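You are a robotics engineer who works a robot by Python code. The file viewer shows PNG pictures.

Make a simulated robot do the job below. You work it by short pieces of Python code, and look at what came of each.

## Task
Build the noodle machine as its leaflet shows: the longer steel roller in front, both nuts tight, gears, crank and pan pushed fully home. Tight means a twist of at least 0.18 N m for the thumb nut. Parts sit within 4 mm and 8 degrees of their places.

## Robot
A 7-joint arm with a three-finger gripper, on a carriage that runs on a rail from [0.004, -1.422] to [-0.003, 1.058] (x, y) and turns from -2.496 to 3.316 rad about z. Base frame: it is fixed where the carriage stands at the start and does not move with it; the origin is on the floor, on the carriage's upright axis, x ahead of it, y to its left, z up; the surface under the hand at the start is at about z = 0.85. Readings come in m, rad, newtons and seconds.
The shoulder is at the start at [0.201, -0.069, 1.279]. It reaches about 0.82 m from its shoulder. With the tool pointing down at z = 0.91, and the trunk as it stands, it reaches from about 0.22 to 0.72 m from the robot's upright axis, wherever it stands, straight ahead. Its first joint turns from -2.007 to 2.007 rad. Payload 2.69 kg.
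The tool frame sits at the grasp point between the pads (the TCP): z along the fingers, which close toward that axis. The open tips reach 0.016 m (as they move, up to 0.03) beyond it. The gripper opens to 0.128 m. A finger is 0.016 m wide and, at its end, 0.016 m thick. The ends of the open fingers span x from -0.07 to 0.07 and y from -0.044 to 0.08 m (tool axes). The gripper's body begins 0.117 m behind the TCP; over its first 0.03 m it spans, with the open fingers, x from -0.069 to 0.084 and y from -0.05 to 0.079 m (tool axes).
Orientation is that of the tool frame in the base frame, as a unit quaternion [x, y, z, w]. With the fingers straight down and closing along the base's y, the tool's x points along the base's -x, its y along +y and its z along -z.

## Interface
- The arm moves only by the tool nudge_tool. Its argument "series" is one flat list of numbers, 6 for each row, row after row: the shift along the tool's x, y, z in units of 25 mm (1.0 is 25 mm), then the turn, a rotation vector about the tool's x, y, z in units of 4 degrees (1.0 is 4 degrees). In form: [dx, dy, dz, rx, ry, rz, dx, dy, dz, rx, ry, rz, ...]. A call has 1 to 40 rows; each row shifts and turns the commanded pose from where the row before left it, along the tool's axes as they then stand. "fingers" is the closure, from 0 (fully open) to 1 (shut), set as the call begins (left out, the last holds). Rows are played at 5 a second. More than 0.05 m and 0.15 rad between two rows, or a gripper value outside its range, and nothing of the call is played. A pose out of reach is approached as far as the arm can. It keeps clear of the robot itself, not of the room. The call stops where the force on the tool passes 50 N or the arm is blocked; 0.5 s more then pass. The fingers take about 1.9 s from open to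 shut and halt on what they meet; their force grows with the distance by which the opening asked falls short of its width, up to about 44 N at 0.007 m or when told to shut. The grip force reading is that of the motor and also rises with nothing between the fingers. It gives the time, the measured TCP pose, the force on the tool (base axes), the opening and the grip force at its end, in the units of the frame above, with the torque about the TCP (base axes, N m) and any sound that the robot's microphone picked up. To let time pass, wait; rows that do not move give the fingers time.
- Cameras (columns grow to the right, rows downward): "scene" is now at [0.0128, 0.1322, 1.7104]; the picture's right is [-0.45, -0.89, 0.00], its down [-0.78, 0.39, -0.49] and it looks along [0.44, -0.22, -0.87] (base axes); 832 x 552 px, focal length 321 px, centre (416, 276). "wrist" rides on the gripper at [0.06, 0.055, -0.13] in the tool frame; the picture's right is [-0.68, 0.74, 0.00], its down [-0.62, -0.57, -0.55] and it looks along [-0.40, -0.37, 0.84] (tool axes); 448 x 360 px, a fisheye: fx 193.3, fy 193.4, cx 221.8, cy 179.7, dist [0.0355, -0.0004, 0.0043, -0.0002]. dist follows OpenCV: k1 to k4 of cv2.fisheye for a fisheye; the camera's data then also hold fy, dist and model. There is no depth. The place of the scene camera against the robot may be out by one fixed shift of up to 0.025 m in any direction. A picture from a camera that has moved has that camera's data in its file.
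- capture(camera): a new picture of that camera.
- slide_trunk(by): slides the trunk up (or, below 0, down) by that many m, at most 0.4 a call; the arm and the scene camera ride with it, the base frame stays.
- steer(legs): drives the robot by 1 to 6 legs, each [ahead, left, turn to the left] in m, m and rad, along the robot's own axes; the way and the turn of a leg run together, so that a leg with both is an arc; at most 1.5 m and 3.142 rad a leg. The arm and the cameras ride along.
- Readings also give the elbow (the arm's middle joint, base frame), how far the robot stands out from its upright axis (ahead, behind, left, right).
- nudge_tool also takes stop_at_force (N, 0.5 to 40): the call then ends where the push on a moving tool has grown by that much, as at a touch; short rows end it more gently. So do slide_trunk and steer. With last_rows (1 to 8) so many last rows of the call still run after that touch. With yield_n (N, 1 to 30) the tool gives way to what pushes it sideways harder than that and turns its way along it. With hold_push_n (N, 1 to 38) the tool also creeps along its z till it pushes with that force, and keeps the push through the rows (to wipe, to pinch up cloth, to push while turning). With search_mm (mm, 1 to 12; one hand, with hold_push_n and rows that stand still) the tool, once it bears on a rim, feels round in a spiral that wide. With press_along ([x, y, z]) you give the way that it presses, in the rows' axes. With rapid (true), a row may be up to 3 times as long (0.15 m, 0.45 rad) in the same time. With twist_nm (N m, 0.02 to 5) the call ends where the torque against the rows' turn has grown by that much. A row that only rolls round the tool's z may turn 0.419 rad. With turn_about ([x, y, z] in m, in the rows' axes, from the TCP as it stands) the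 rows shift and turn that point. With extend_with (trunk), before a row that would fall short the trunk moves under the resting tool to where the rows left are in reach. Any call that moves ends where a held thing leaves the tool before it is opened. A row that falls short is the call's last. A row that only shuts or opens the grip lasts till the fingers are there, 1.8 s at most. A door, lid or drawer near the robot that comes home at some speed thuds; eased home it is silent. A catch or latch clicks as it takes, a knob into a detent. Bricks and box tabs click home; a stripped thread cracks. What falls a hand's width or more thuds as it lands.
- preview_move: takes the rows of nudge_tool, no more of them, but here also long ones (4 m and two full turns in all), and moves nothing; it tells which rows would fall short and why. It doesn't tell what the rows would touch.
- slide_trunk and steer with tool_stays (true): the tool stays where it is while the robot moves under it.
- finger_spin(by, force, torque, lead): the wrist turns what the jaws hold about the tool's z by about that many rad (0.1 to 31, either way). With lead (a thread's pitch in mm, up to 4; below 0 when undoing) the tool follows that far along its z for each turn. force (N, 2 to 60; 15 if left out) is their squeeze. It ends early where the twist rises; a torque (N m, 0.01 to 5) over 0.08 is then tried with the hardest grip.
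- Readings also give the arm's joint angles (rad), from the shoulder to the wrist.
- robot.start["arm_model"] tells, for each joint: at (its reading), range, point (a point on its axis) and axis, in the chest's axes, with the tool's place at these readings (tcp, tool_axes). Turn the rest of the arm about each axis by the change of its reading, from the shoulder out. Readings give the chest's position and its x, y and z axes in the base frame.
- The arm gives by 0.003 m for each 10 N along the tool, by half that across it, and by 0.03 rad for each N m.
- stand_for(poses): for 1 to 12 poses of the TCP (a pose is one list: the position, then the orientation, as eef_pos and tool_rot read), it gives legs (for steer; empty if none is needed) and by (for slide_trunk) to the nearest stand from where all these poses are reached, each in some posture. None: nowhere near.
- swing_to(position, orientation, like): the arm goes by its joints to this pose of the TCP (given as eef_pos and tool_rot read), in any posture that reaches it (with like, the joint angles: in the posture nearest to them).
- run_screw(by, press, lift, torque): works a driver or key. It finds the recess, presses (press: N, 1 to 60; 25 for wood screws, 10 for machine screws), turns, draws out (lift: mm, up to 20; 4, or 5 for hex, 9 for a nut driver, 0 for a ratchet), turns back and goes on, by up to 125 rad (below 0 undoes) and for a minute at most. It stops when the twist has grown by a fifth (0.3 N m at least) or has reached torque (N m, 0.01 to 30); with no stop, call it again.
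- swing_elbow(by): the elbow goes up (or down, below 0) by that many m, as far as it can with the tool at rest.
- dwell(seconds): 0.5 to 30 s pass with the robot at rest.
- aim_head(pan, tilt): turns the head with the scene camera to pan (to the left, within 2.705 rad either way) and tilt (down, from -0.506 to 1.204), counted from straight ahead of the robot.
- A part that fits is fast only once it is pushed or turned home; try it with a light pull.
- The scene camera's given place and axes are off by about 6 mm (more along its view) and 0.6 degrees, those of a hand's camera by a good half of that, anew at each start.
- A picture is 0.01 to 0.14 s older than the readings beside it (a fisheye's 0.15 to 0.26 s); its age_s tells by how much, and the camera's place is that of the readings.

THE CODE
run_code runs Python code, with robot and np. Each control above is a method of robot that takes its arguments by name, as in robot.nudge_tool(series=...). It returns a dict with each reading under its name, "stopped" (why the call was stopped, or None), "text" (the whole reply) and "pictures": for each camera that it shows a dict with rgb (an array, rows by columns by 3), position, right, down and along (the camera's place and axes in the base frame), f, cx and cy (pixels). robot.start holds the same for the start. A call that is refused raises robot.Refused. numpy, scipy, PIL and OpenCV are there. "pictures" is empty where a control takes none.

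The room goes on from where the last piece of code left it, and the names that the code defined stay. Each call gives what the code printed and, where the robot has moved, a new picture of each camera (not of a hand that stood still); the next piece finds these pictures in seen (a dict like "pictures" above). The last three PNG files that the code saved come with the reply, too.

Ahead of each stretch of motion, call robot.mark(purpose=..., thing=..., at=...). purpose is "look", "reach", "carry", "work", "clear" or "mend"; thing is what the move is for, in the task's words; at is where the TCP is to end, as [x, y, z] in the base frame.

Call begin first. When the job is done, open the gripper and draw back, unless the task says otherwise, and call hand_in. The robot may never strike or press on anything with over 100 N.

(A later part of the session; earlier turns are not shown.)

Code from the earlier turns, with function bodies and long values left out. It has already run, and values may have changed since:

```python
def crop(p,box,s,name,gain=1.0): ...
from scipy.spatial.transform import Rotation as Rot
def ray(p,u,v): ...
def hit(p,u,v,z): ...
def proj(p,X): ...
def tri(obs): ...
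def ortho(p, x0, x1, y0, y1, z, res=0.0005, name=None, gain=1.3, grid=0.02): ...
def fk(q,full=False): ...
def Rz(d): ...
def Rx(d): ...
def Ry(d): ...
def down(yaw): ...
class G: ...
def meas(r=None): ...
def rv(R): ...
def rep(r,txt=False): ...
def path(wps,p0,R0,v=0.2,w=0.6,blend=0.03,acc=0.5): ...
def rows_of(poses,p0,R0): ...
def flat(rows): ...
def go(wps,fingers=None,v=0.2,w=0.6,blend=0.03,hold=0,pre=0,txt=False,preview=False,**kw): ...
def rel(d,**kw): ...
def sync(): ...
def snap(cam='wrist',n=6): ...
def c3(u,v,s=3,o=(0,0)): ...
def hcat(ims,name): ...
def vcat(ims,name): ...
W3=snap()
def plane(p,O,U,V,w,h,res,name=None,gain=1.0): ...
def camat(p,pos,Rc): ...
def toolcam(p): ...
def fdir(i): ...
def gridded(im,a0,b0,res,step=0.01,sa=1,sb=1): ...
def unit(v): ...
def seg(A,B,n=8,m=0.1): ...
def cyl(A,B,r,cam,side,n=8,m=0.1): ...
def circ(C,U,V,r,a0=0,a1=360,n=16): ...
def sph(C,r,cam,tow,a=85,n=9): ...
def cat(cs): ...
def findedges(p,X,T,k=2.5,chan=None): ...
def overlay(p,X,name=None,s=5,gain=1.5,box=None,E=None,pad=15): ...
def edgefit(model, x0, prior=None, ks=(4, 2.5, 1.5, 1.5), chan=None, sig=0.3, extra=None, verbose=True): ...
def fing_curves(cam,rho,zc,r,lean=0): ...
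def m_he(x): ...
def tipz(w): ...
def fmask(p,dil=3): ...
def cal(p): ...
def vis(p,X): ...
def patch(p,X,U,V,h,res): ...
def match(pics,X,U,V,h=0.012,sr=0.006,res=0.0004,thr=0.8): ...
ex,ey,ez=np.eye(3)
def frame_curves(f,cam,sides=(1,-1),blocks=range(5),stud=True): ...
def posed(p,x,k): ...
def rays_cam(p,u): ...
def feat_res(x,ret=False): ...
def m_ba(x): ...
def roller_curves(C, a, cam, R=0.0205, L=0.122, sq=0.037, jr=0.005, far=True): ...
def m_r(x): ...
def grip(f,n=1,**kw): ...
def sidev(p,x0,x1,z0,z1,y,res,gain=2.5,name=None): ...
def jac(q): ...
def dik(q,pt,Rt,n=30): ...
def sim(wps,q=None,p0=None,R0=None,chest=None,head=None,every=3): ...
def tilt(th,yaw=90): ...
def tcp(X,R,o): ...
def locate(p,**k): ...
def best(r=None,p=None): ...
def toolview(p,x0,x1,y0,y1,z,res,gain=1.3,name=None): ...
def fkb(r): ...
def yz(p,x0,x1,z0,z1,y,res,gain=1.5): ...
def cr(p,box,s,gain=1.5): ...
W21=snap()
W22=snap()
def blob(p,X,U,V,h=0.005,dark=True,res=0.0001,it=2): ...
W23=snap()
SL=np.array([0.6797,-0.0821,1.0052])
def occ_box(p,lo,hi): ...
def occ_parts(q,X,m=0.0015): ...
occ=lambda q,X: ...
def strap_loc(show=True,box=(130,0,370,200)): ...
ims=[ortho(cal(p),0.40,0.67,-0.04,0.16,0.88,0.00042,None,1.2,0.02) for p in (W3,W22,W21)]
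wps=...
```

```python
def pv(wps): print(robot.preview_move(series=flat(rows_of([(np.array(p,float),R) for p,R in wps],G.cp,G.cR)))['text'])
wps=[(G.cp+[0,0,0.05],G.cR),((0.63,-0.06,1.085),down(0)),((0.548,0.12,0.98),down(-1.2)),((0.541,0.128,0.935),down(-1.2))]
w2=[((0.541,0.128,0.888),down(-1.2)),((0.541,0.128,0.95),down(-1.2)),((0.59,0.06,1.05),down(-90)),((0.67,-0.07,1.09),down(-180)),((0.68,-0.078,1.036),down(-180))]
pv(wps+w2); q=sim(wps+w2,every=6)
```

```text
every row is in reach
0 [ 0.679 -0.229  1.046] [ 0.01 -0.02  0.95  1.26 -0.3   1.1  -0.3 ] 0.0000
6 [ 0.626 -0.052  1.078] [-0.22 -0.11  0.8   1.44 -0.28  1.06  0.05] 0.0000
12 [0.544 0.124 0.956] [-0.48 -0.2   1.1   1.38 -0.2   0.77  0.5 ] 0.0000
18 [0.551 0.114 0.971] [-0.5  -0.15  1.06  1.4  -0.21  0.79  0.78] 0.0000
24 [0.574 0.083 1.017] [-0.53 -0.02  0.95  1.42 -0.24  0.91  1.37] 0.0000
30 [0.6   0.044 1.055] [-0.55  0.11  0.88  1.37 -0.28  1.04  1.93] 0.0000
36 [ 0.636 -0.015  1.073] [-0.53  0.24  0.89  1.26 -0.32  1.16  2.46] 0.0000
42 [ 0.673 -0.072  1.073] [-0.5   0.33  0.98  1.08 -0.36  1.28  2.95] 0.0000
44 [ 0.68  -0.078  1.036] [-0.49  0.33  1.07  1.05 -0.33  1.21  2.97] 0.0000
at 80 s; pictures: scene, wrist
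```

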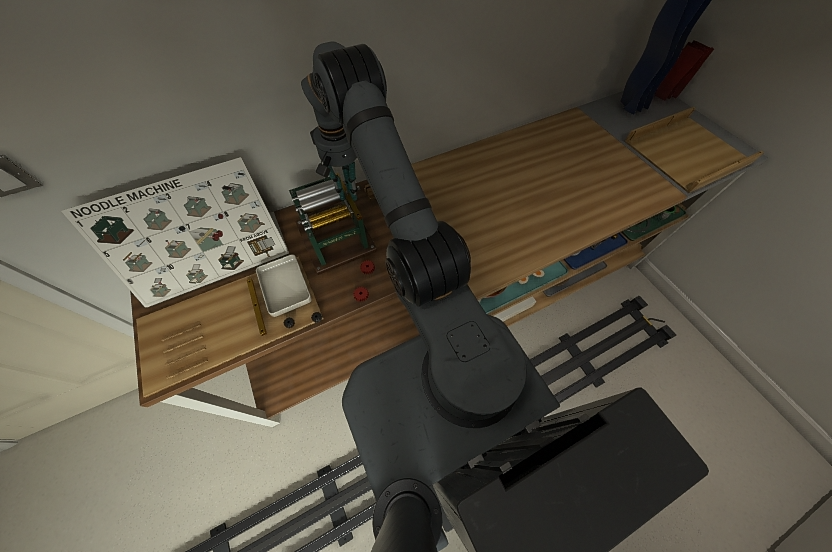

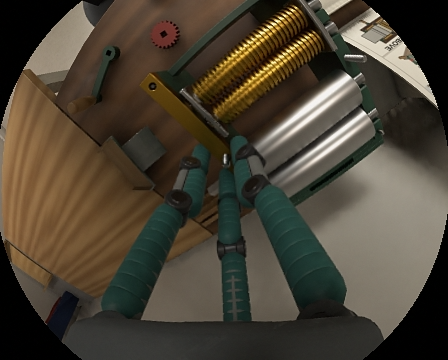

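```python
robot.mark(purpose='clear',thing='strap',at=list(G.cp+[0,0,0.05]))
grip(0.72,1)
G.cR=Rot.from_matrix(np.array([best()[1],best()[1],G.cR])).mean().as_matrix()
robot.mark(purpose='reach',thing='second strap',at=[0.541,0.128,0.888])
go([(G.cp+[0,0,0.055],G.cR),((0.63,-0.06,1.09),down(0)),((0.545,0.123,0.98),down(-1.2)),((0.541,0.128,0.928),down(-1.2))],blend=0.025)
W25=snap(); c=cal(W25); print(W25['tp'],np.degrees(rv(W25['tR']@G.cR.T)))
zt=W25['tp'][2]-0.870
toolview(W25,-0.10,0.10,-0.04,0.035,zt,0.00014,1.4,'a.png')
t=toolcam(W25); h0,d0=blob(t,(0,0.005,zt),ex,ey,0.006); h1,d1=blob(t,(0.086,0.005,zt),ex,ey,0.006); print(h0,d0,h1,d1)
```

```text
t=80.8 pos [ 0.6777 -0.2291  1.0372] fk [ 0.6784 -0.2289  1.0369] cmd [ 0.6786 -0.2292  1.0367] dR [ 0.11 -0.4   0.08] F [-0.8, 0.1, 0.1] T [0.02, 0.02, 0.01] w 0.0355 ff 0.1 stop None
   extra {'mean force': [-0.52, -0.56, 0.25], "joints allow a turn about the tool's z of": [3.491, -2.793]}
t=84.5 pos [0.5454 0.1285 0.9294] fk [0.5443 0.1286 0.9294] cmd [0.541 0.128 0.928] dR [ 0.23 -0.12 -0.18] F [0.0, -0.1, -0.2] T [0.0, 0.03, 0.0] w 0.0355 ff 0.2 stop None
   extra {"joints allow a turn about the tool's z of": [2.618, -3.491]}
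pic 37 wrist
[0.5442 0.1285 0.9295] [ 0.2165 -0.1349 -0.1926]
[0.003  0.0038 0.0595] 0.007041302995326024 [0.0889 0.0042 0.0595] 0.006513397088353789
at 84 s; pictures: scene, wrist, a.png
```

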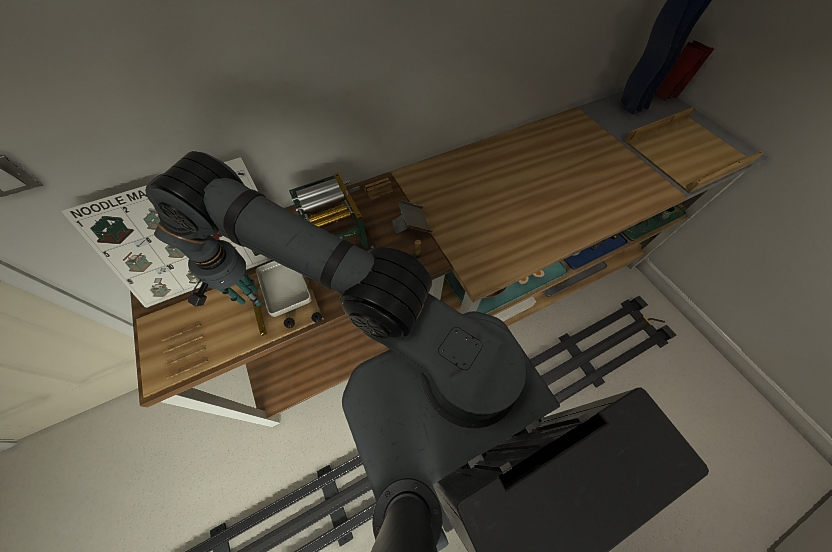

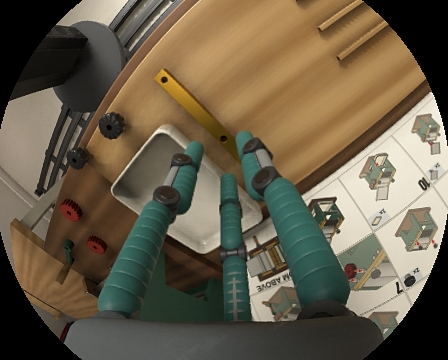

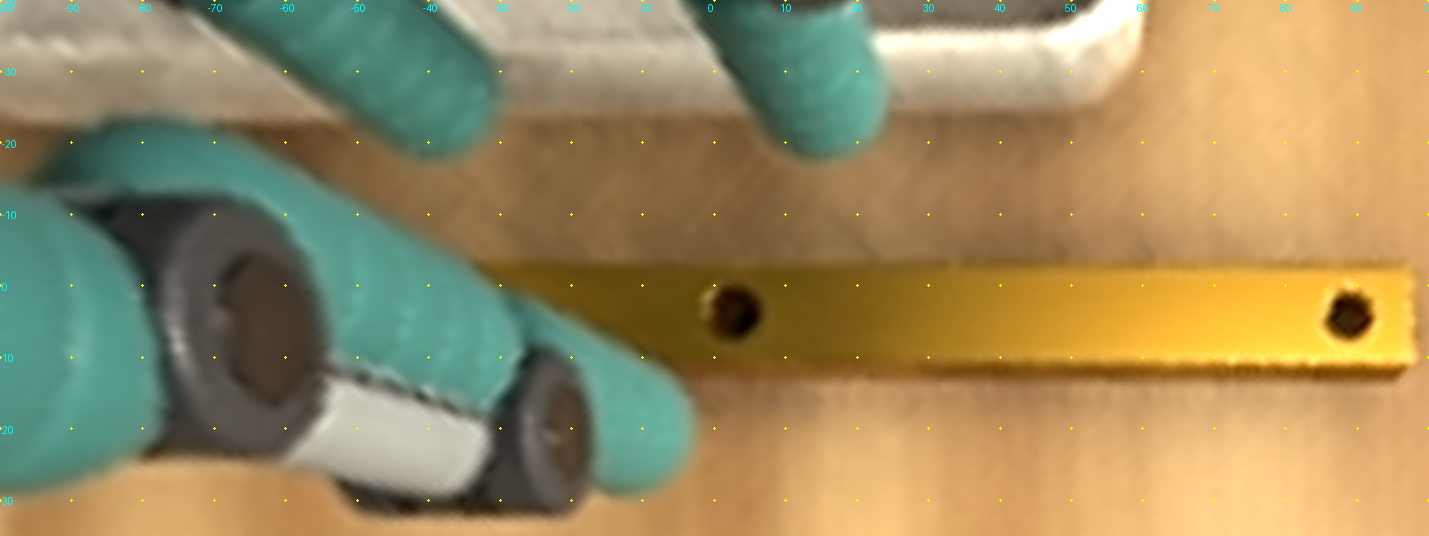

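```python
G.cp=W25['tp'].copy(); d=G.cR@np.array([0.0022,-0.0005,0])
go([(G.cp+d+[0,0,-0.008],None),(G.cp+d+[0,0,-0.0412],None)],v=0.025,stop_at_force=4)
print(best()[0])
if best()[0][2]<0.8897:
    grip(1.0,2)
W26=snap(); c=cal(W26)
toolview(W26,-0.10,0.10,-0.04,0.035,0.018,0.00014,1.6,'a.png')
t=toolcam(W26); h0,d0=blob(t,(0,0.005,0.018),ex,ey,0.0055); h1,d1=blob(t,(0.086,0.005,0.018),ex,ey,0.0055); print(h0,d0,h1,d1,np.linalg.norm(h1-h0))
```

```text
t=86.7 pos [0.5413 0.1286 0.8883] fk [0.5401 0.127  0.8873] cmd [0.542  0.1281 0.8883] dR [ 0.11 -0.12 -0.29] F [0.2, 0.2, 1.9] T [-0.04, 0.06, 0.01] w 0.0355 ff 0.1 stop None
   extra {"joints allow a turn about the tool's z of": [2.618, -3.491]}
[0.5404 0.1275 0.8876]
t=87.9 pos [0.5415 0.1268 0.8865] fk [0.5405 0.126  0.8868] cmd [0.542  0.1281 0.8883] dR [ 0.23 -0.12 -0.18] F [1.3, -0.2, 1.7] T [0.0, 0.02, 0.02] w 0.0234 ff 43.6 stop None
   extra {'mean force': [0.1, -0.12, 1.49], "joints allow a turn about the tool's z of": [2.618, -3.491]}
pic 38 wrist
[-0.0007  0.0041  0.018 ] 0.006889584183949483 [0.0857 0.0041 0.018 ] 0.0065407070491730075 0.08633574666274542
at 88 s; pictures: scene, wrist, a.png
```

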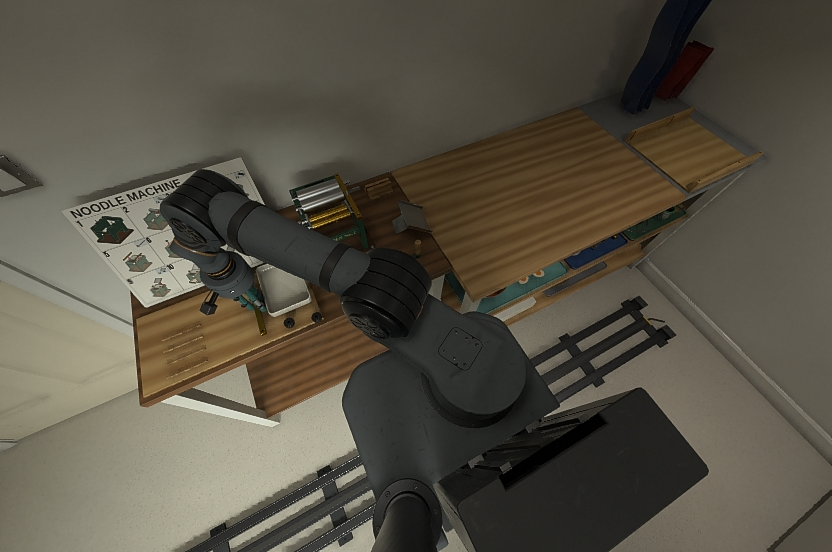

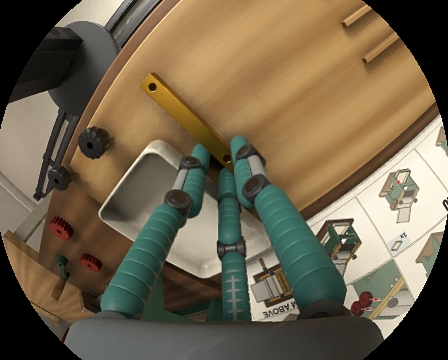

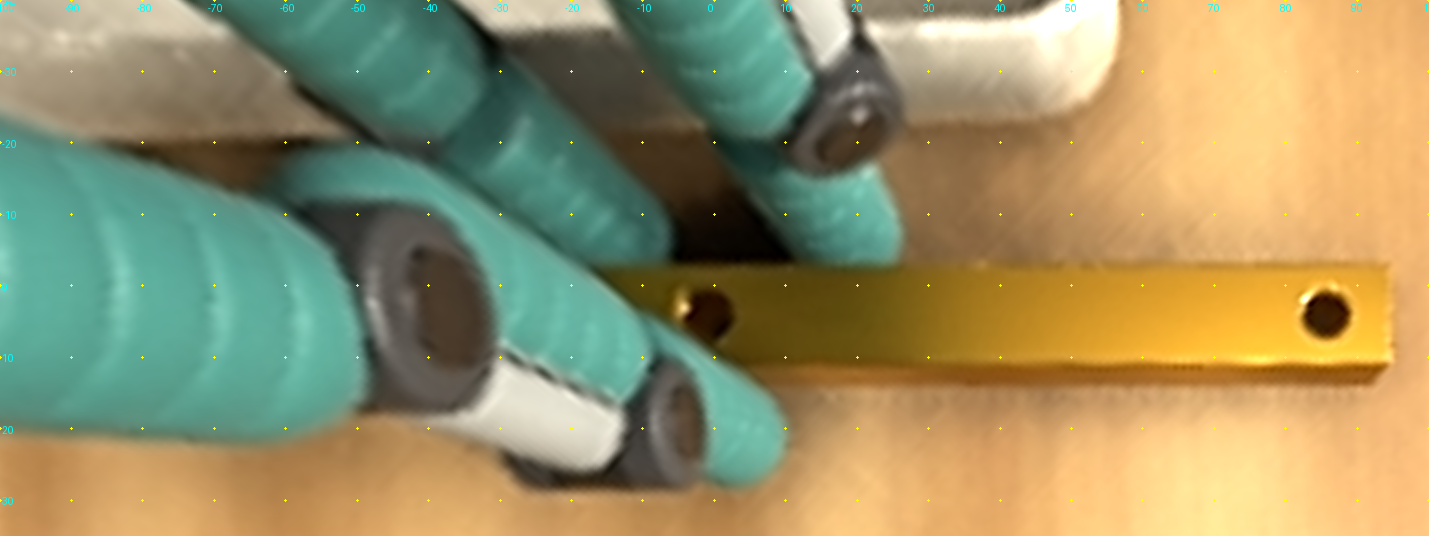

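```python
off=np.array([-0.0005,0.0042,0.030]); R1=down(-179.85)
G.cp=W26['tp'].copy(); G.cR=Rot.from_rotvec(np.radians([0.15,-0.1,-0.18])).as_matrix()@G.cR
robot.mark(purpose='carry',thing='second strap',at=list(tcp(SL,R1,off)))
wps=[(G.cp+[0,0,0.06],G.cR),((0.59,0.06,1.075),down(-90)),((0.676,-0.076,1.095),R1),(tcp(SL+[-0.001,-0.001,0.036],R1,off),R1)]
go(wps,w=0.7,blend=0.03,txt=True)
G.corr=np.array([0.001,0.001,-0.001])
p,H=strap_loc(); print(np.degrees(rv(p['tR']@R1.T)))
toolview(p,-0.04,0.10,-0.015,0.035,0.018,0.0001,2,'b.png')
```

```text
t=93.8 pos [ 0.6799 -0.0751  1.0704] fk [ 0.6801 -0.0761  1.07  ] cmd [ 0.6792 -0.0789  1.0712] dR [-0.23 -0.11  0.31] F [-0.3, 1.2, -3.0] T [-0.02, -0.02, 0.01] w 0.0234 ff 43.5 stop None
time: 93.8
eef_pos: [0.6799, -0.0751, 1.0704]
tool_rot: [1.0, 0.004, 0.001, 0.002]
ft_force: [-0.3, 1.2, -3.0]
torque: [-0.02, -0.02, 0.01]
gripper_width: 0.0234
finger_force: 43.5
joint angles: [-0.483, 0.314, 1.011, 1.018, -0.372, 1.311, 2.936]
elbow: [0.4585, -0.1138, 1.4239]
joints allow a turn about the tool's z of: [0.175, -6.109]
trunk travel left (down, up): [-0.916, 0.074]
robot x, y, heading: [0.0004, -0.2269, 0.0]
stands out: [0.763, 0.218, 1.497, 1.404]
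chest position: [0.002, -0.2273, 1.3001]
chest axes: [[1.0, -0.0018, -0.0001], [0.0018, 1.0, 0.0], [0.0001, 0.0, 1.0]]
head pan, tilt: [-0.464, 1.054]
pic 39 wrist
n [29] med|r| [0.19]
locate [ 0.6     0.0461  1.2627 -0.5095  0.3657 -2.9255] [0.2259 0.2703 0.4481 2.7731 2.5856 1.2721]
[array([ 0.7671, -0.0781,  1.0408]), array([ 0.6811, -0.0785,  1.0407]), array([ 0.5951, -0.0788,  1.0406])]
[-0.2495 -0.055   0.113 ]
at 94 s; pictures: scene, wrist, a.png, b.png
```

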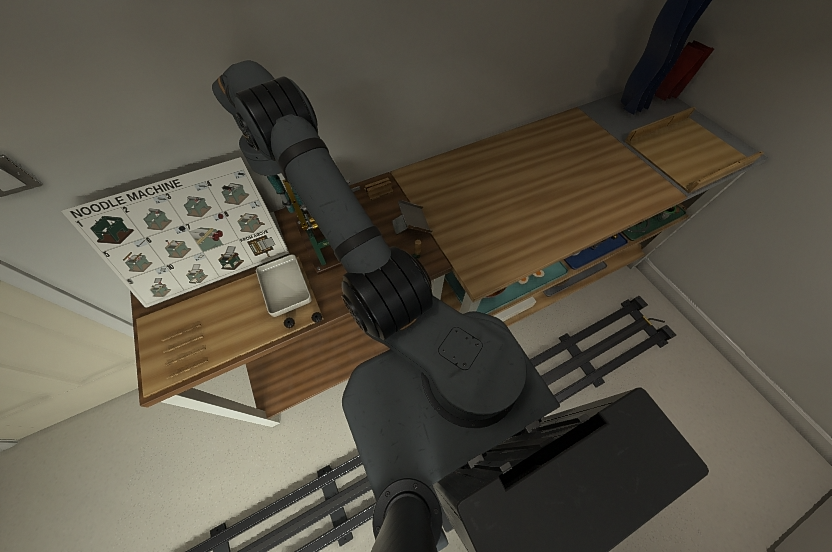

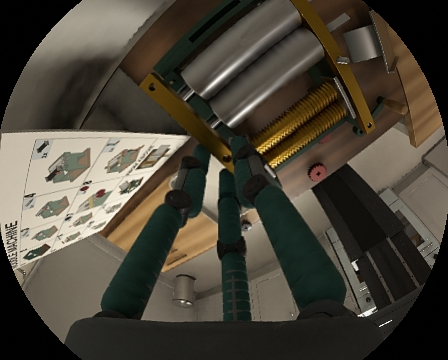

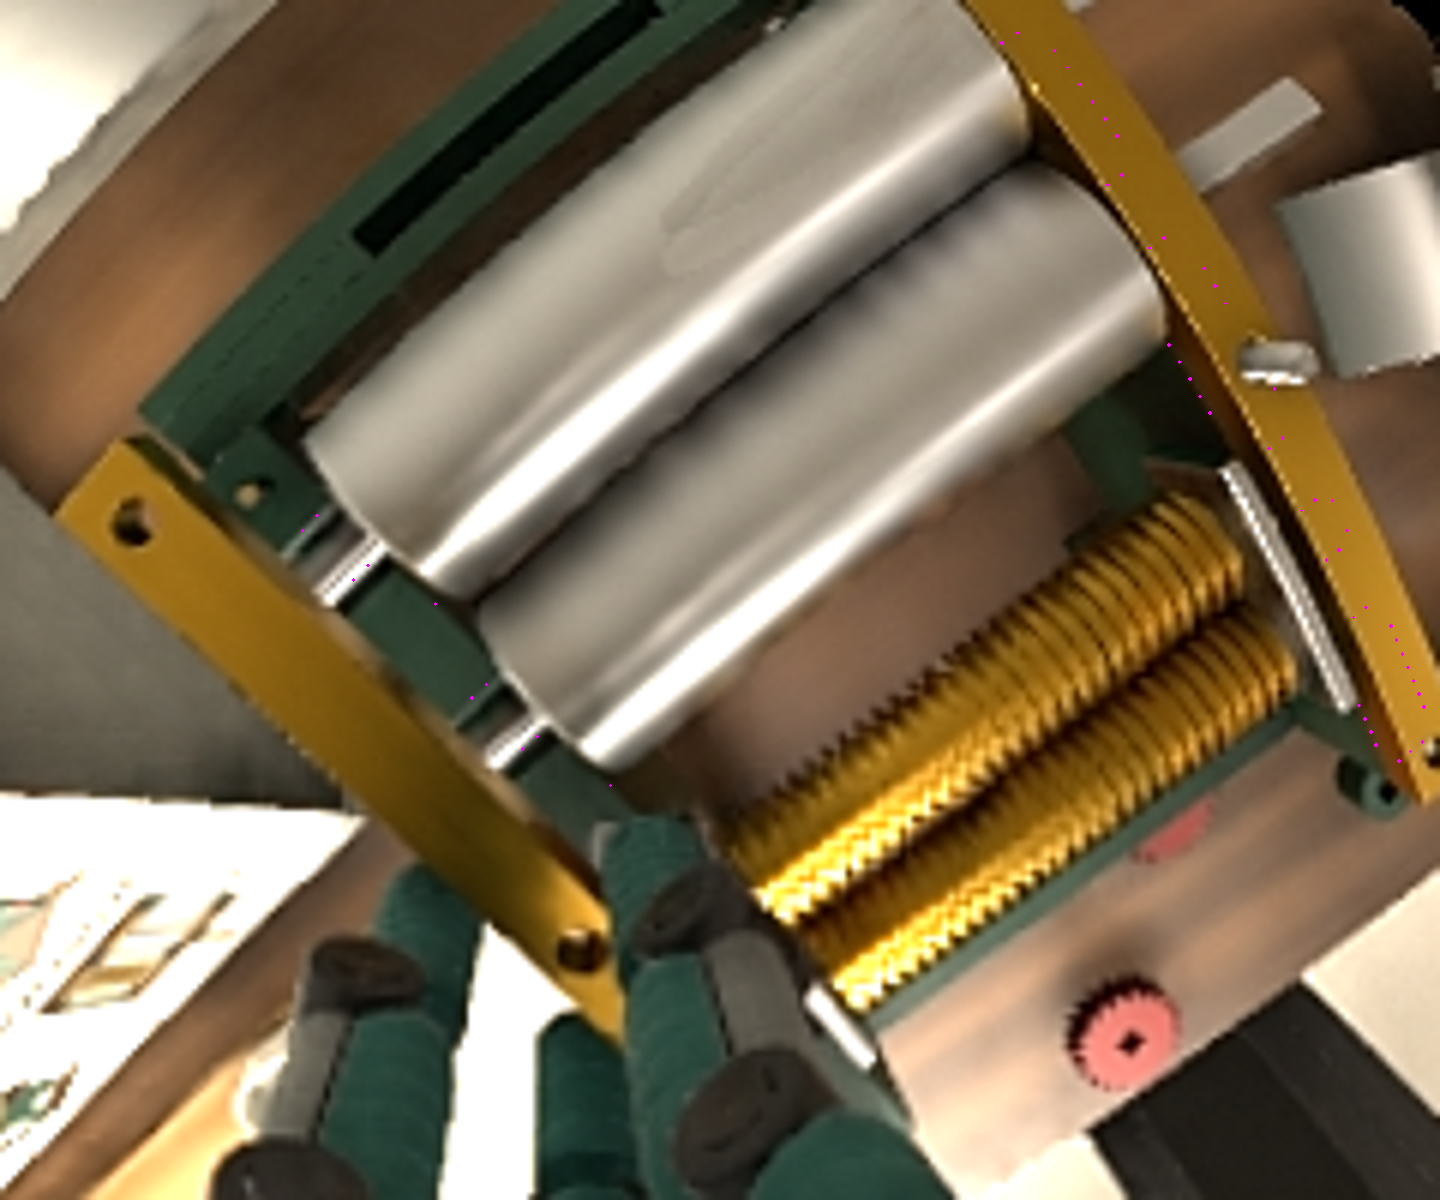

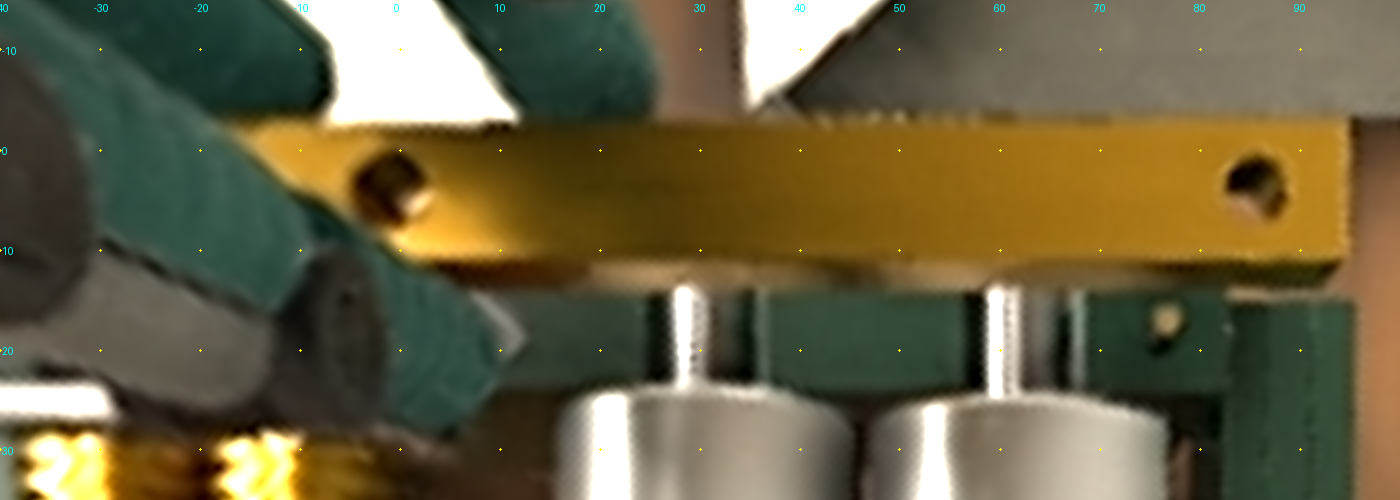

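```python
go([(G.cp+[-0.0037,-0.0037,-0.006],Rx(0.2)@G.cR)],v=0.02)
p=snap(); cal(p); print(p['tp'])
zt=p['tp'][2]-0.0007-1.0052
toolview(p,-0.015,0.10,-0.012,0.03,zt,0.00008,3,'b.png')
```

```text
t=94.9 pos [ 0.6773 -0.0794  1.065 ] fk [ 0.6757 -0.08    1.0638] cmd [ 0.6755 -0.0826  1.0652] dR [-0.43 -0.12  0.31] F [0.3, -0.1, -2.6] T [0.03, -0.04, -0.01] w 0.0234 ff 44.0 stop None
   extra {"joints allow a turn about the tool's z of": [0.175, -6.109]}
pic 40 wrist
[ 0.6761 -0.0793  1.0643]
at 95 s; pictures: scene, wrist, b.png
```

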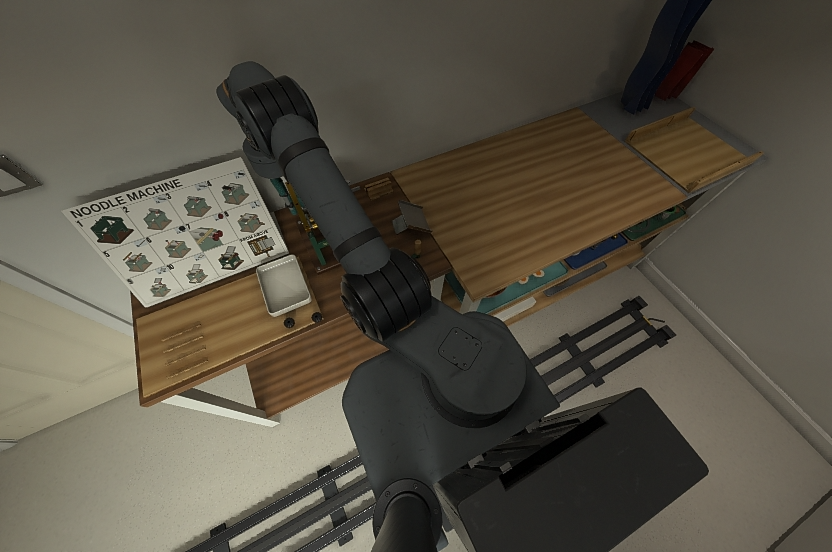

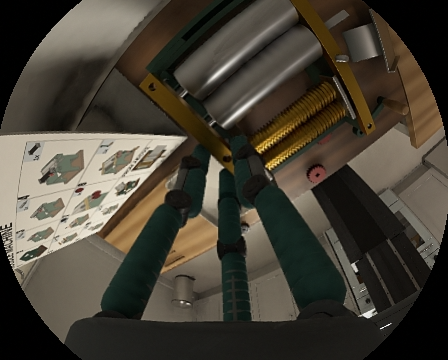

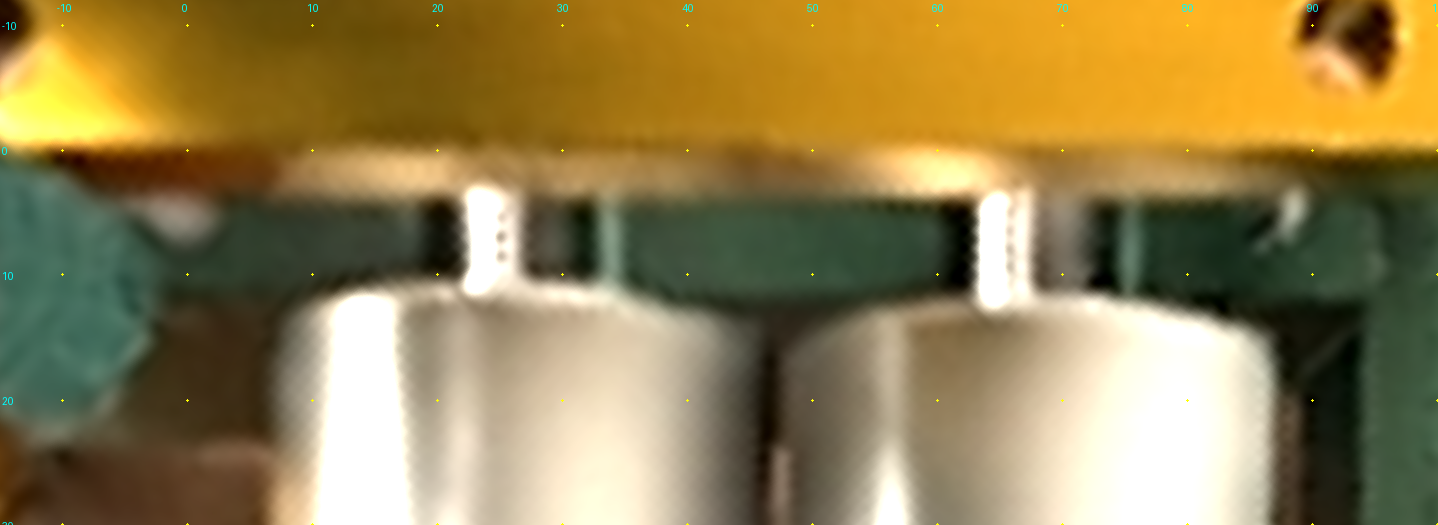

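```python
d=np.array([0.0004,-0.0007,0])
r=go([(G.cp+d+[0,0,-0.001],None),(G.cp+d+[0,0,-0.033],None)],v=0.012,stop_at_force=7,hold=1)
p=snap(); cal(p); print(p['tp'])
crop(p,(130,0,390,200),5.5,'a.png',2.0)
```

```text
t=97.6 pos [ 0.6767 -0.08    1.0464] fk [ 0.6762 -0.0807  1.0454] cmd [ 0.6759 -0.0833  1.0322] dR [-0.31  0.11  0.42] F [0.4, 0.1, -2.6] T [0.03, -0.04, -0.05] w 0.0234 ff 43.0 stop stopped in row 11: the force on the tool changed by as much as was asked; the commanded pose now lies on the row's line, as far along as the tool got
   extra {"joints allow a turn about the tool's z of": [0.175, -6.109], 'stopped in row 11': "the force on the tool changed by as much as was asked; the commanded pose now lies on the row's line, as far along as the tool got"}
pic 41 wrist
[ 0.6763 -0.08    1.0455]
at 98 s; pictures: scene, wrist, a.png
```

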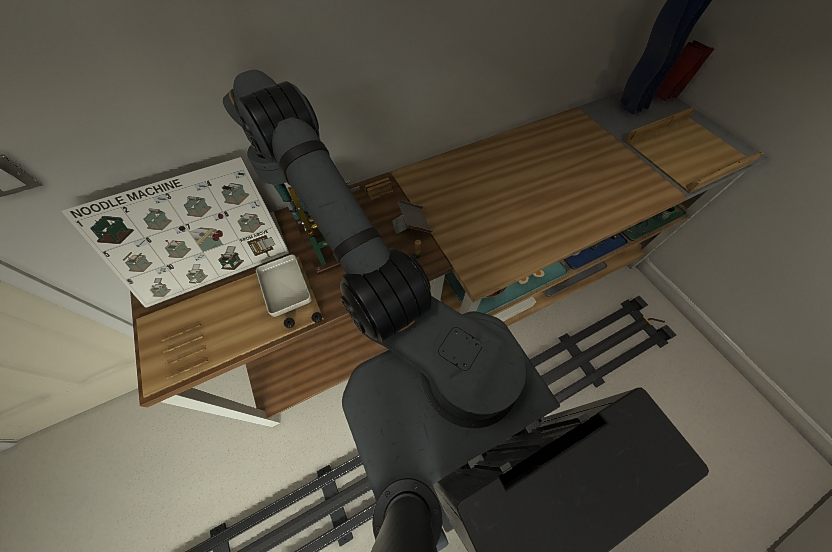

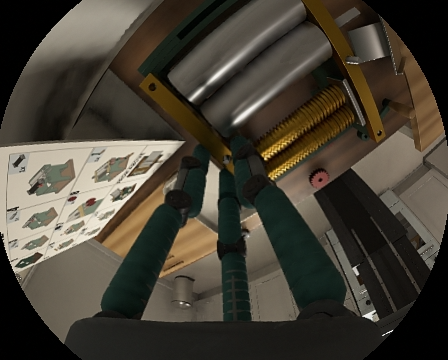

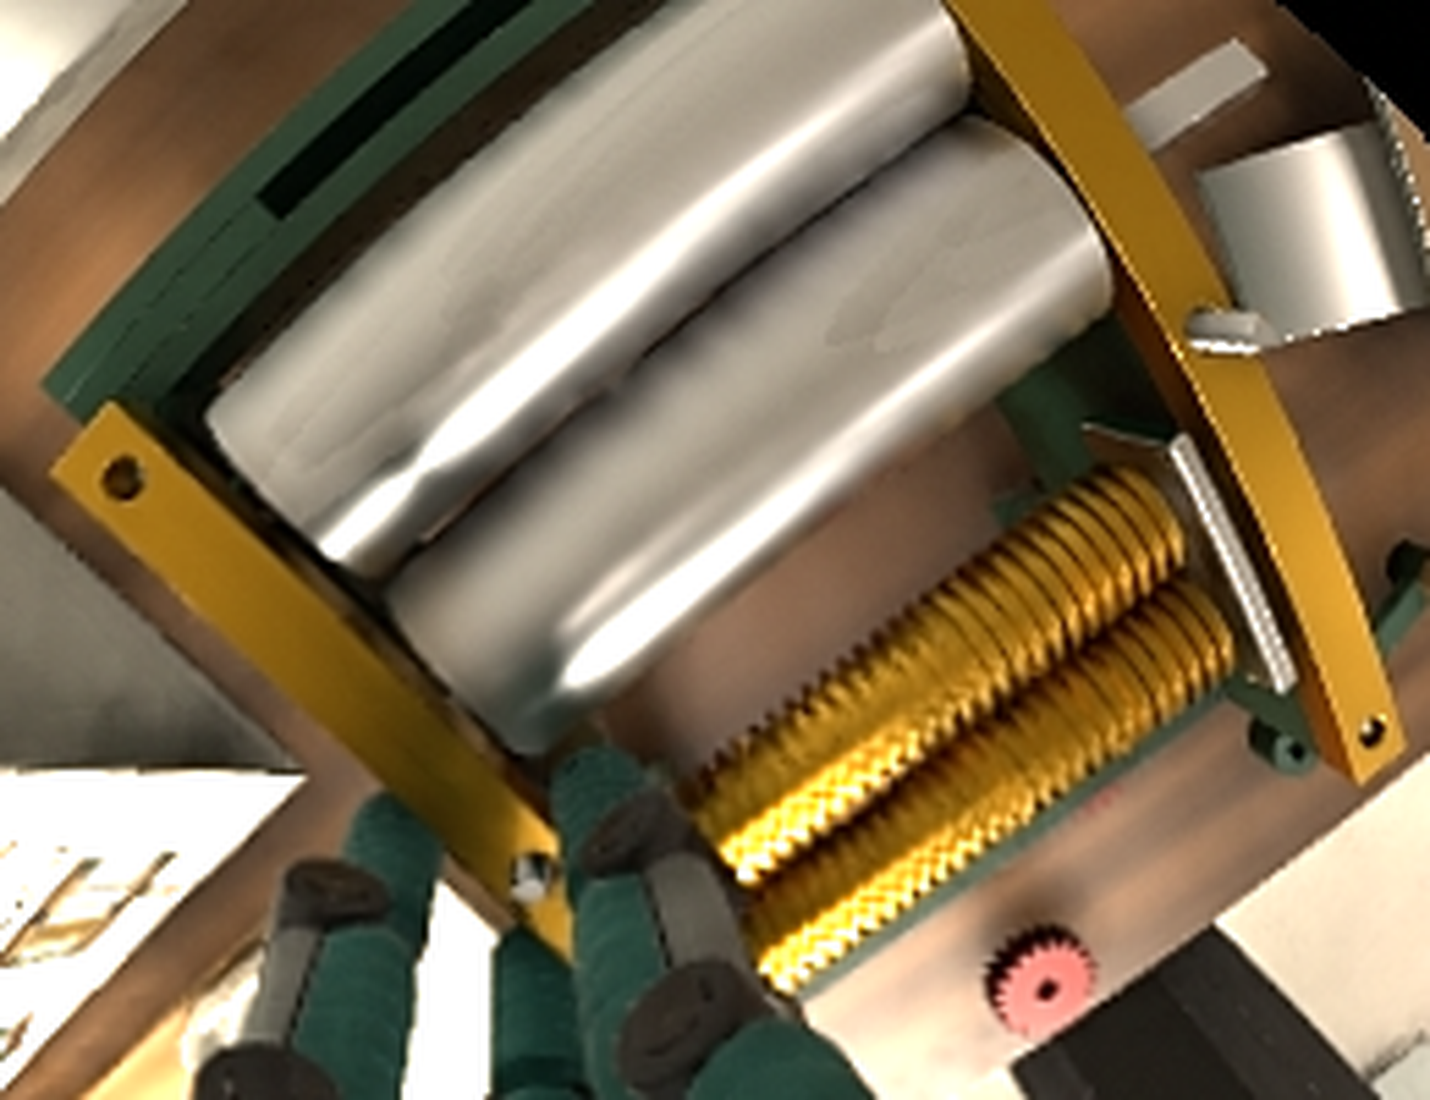

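```python
G.cp=best()[0]
r=go([(G.cp+[0,0,-0.0005],Rz(-0.45)@G.cR),(G.cp+[0,0,-0.014],None)],v=0.012,w=0.03,stop_at_force=8,hold=1)
p=snap(); cal(p); print(p['tp'])
crop(p,(130,0,390,200),5.5,'a.png',2.0)
hcat([ortho(cal(q),0.39,0.47,-0.04,0.095,0.882,0.0003,None,2.5,0.01) for q in (W22,W25,W26)],'b.png')
hcat([cr(q,(35,100,135,200),5,2.5) for q in (W23,W25,W26)],'c.png')
```

```text
t=99.1 pos [ 0.6768 -0.0798  1.0463] fk [ 0.6768 -0.0814  1.0453] cmd [ 0.6763 -0.0805  1.0317] dR [-0.43  0.23  0.3 ] F [-0.2, -0.2, -2.5] T [0.01, -0.01, 0.01] w 0.0234 ff 44.1 stop stopped in row 5: the force on the tool changed by as much as was asked; the commanded pose now lies on the row's line, as far along as the tool got
   extra {"joints allow a turn about the tool's z of": [0.175, -6.109], 'stopped in row 5': "the force on the tool changed by as much as was asked; the commanded pose now lies on the row's line, as far along as the tool got"}
pic 42 wrist
[ 0.6766 -0.0803  1.0453]
at 99 s; pictures: scene, wrist, a.png, b.png, c.png
```

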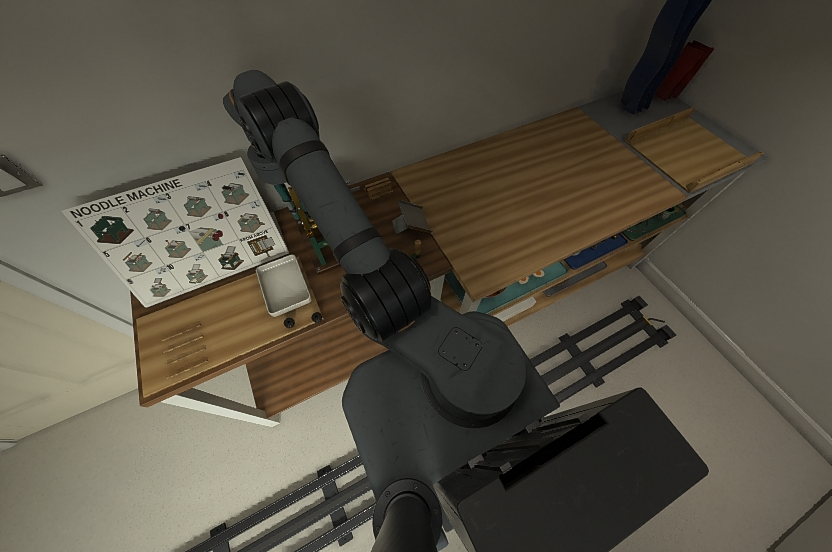

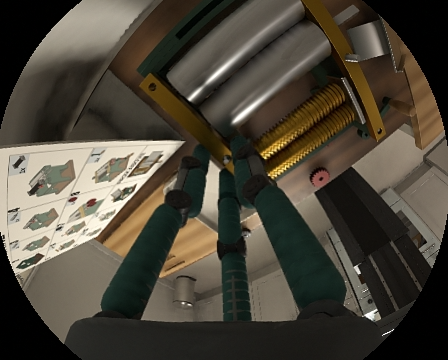

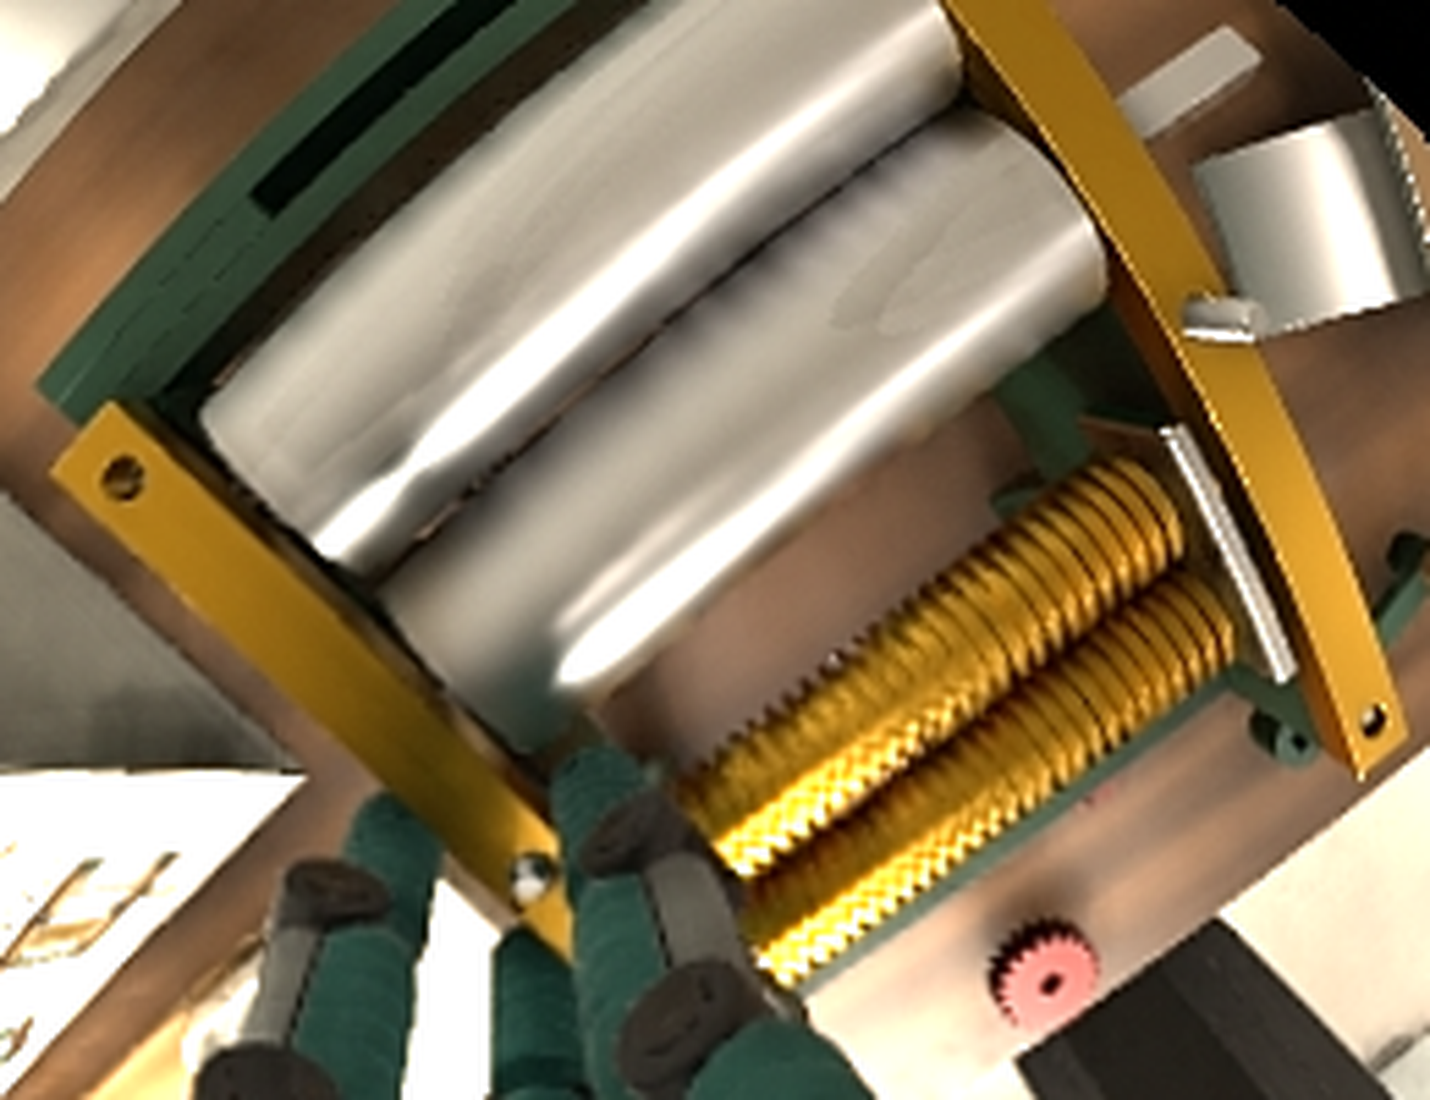

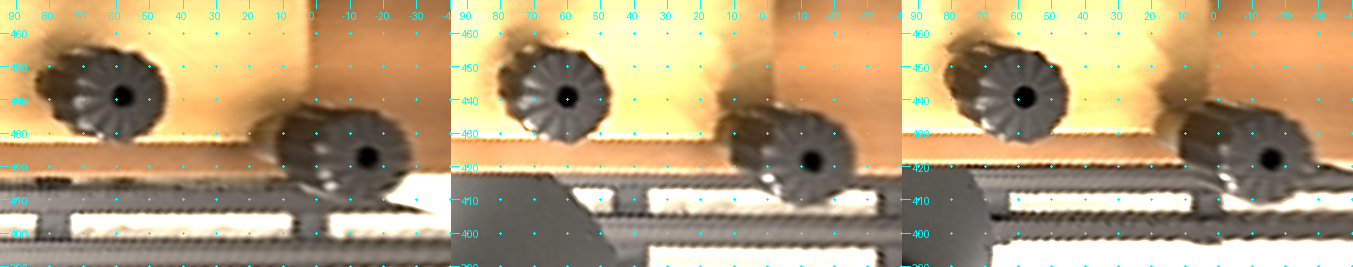

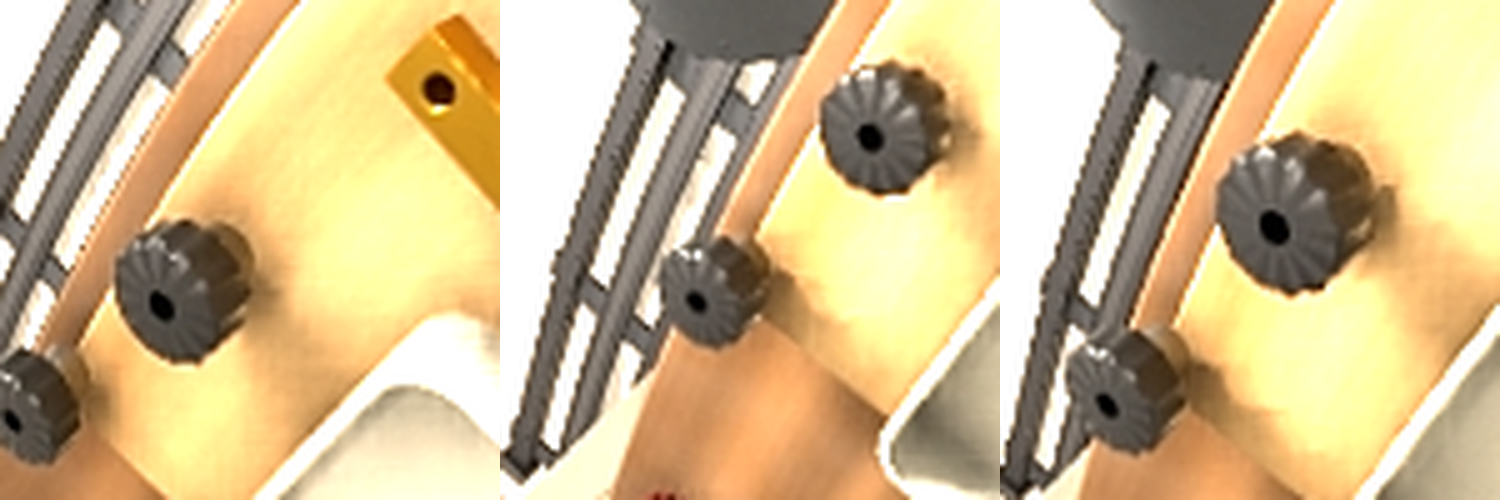

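```python
G.cp=best()[0]
r=rel([0,0,-0.003],v=0.012,hold=2)
p=snap(); cal(p); print(p['tp'])
vcat([toolview(p,-0.015,0.12,-0.012,0.03,0.030,0.0001,3),toolview(p,-0.015,0.12,-0.012,0.03,0.018,0.0001,3)],'b.png')
```

```text
t=99.9 pos [ 0.6768 -0.0798  1.0463] fk [ 0.6755 -0.0805  1.0444] cmd [ 0.6768 -0.0809  1.0426] dR [-0.31  0.12  0.19] F [2.6, 0.9, 3.9] T [0.01, 0.14, -0.01] w 0.0234 ff 44.2 stop None
   extra {'mean force': [2.92, 0.98, 2.91], "joints allow a turn about the tool's z of": [0.175, -6.109]}
pic 43 wrist
[ 0.6758 -0.0798  1.0449]
at 100 s; pictures: scene, wrist, b.png
```

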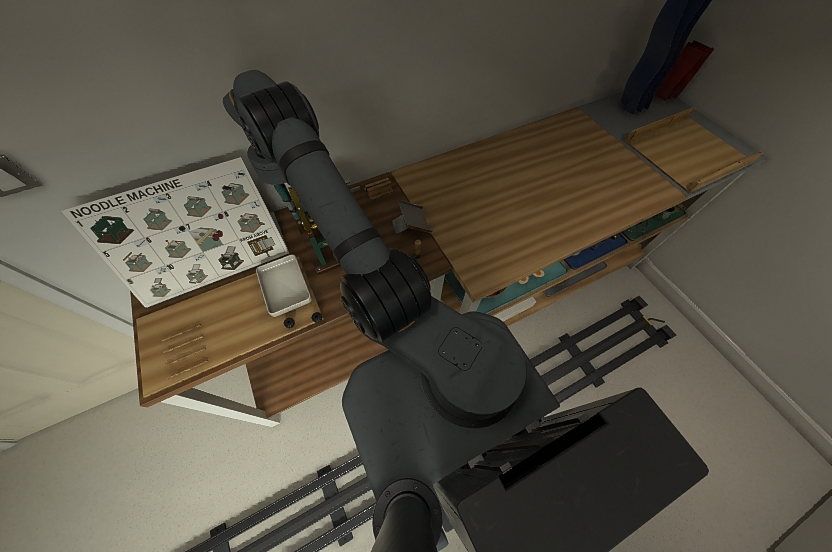

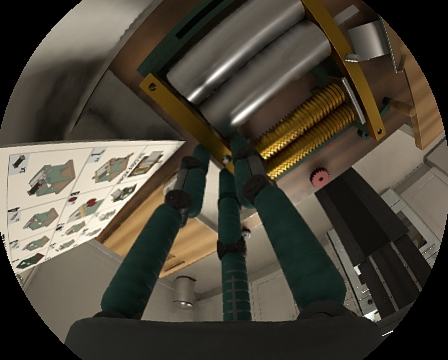

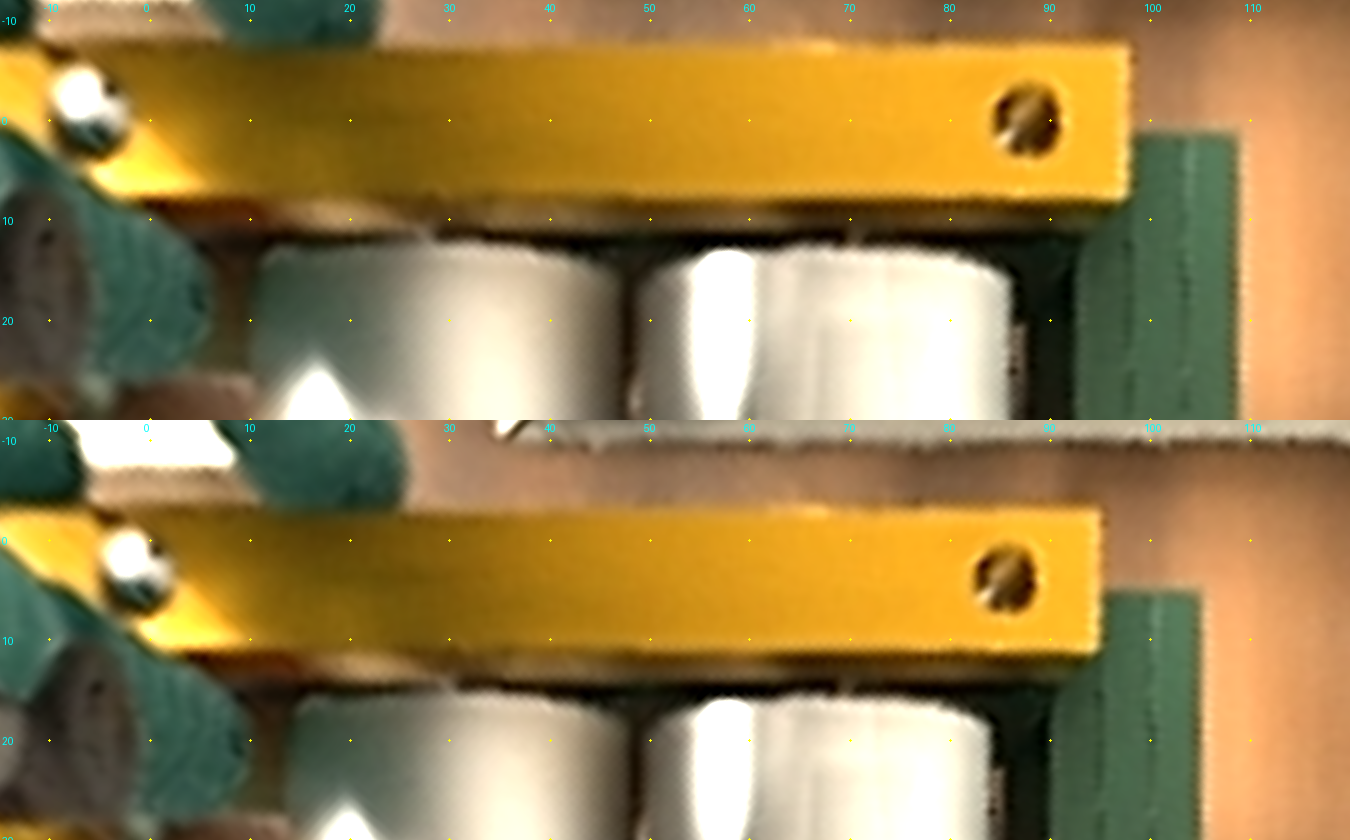

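```python
go([(G.cp+[0,0,0.004],None),(G.cp+[0.0005,0.0016,0.004],None)],v=0.015,blend=0.001)
r=rel([0,0,-0.015],v=0.012,stop_at_force=8,hold=1)
p=snap(); cal(p); print(p['tp'])
crop(p,(130,0,390,200),5.5,'a.png',2.0)
```

```text
t=100.8 pos [ 0.6755 -0.0792  1.046 ] fk [ 0.6759 -0.0794  1.046 ] cmd [ 0.6773 -0.0793  1.0466] dR [-0.43  0.23  0.3 ] F [0.5, -1.0, -2.1] T [-0.07, -0.07, -0.01] w 0.0234 ff 44.2 stop None
   extra {"joints allow a turn about the tool's z of": [0.175, -6.109]}
t=102.9 pos [ 0.6764 -0.0796  1.0349] fk [ 0.6756 -0.0794  1.0356] cmd [ 0.6773 -0.0793  1.0316] dR [-0.31  0.12  0.3 ] F [-0.3, -0.7, -1.7] T [-0.02, -0.06, 0.02] w 0.0234 ff 43.6 stop stopped in row 8: the force on the tool changed by as much as was asked; the commanded pose now lies on the row's line, as far along as the tool got
   extra {"joints allow a turn about the tool's z of": [0.175, -6.109], 'stopped in row 8': "the force on the tool changed by as much as was asked; the commanded pose now lies on the row's line, as far along as the tool got"}
pic 44 wrist
[ 0.676  -0.0791  1.0359]
at 103 s; pictures: scene, wrist, a.png
```

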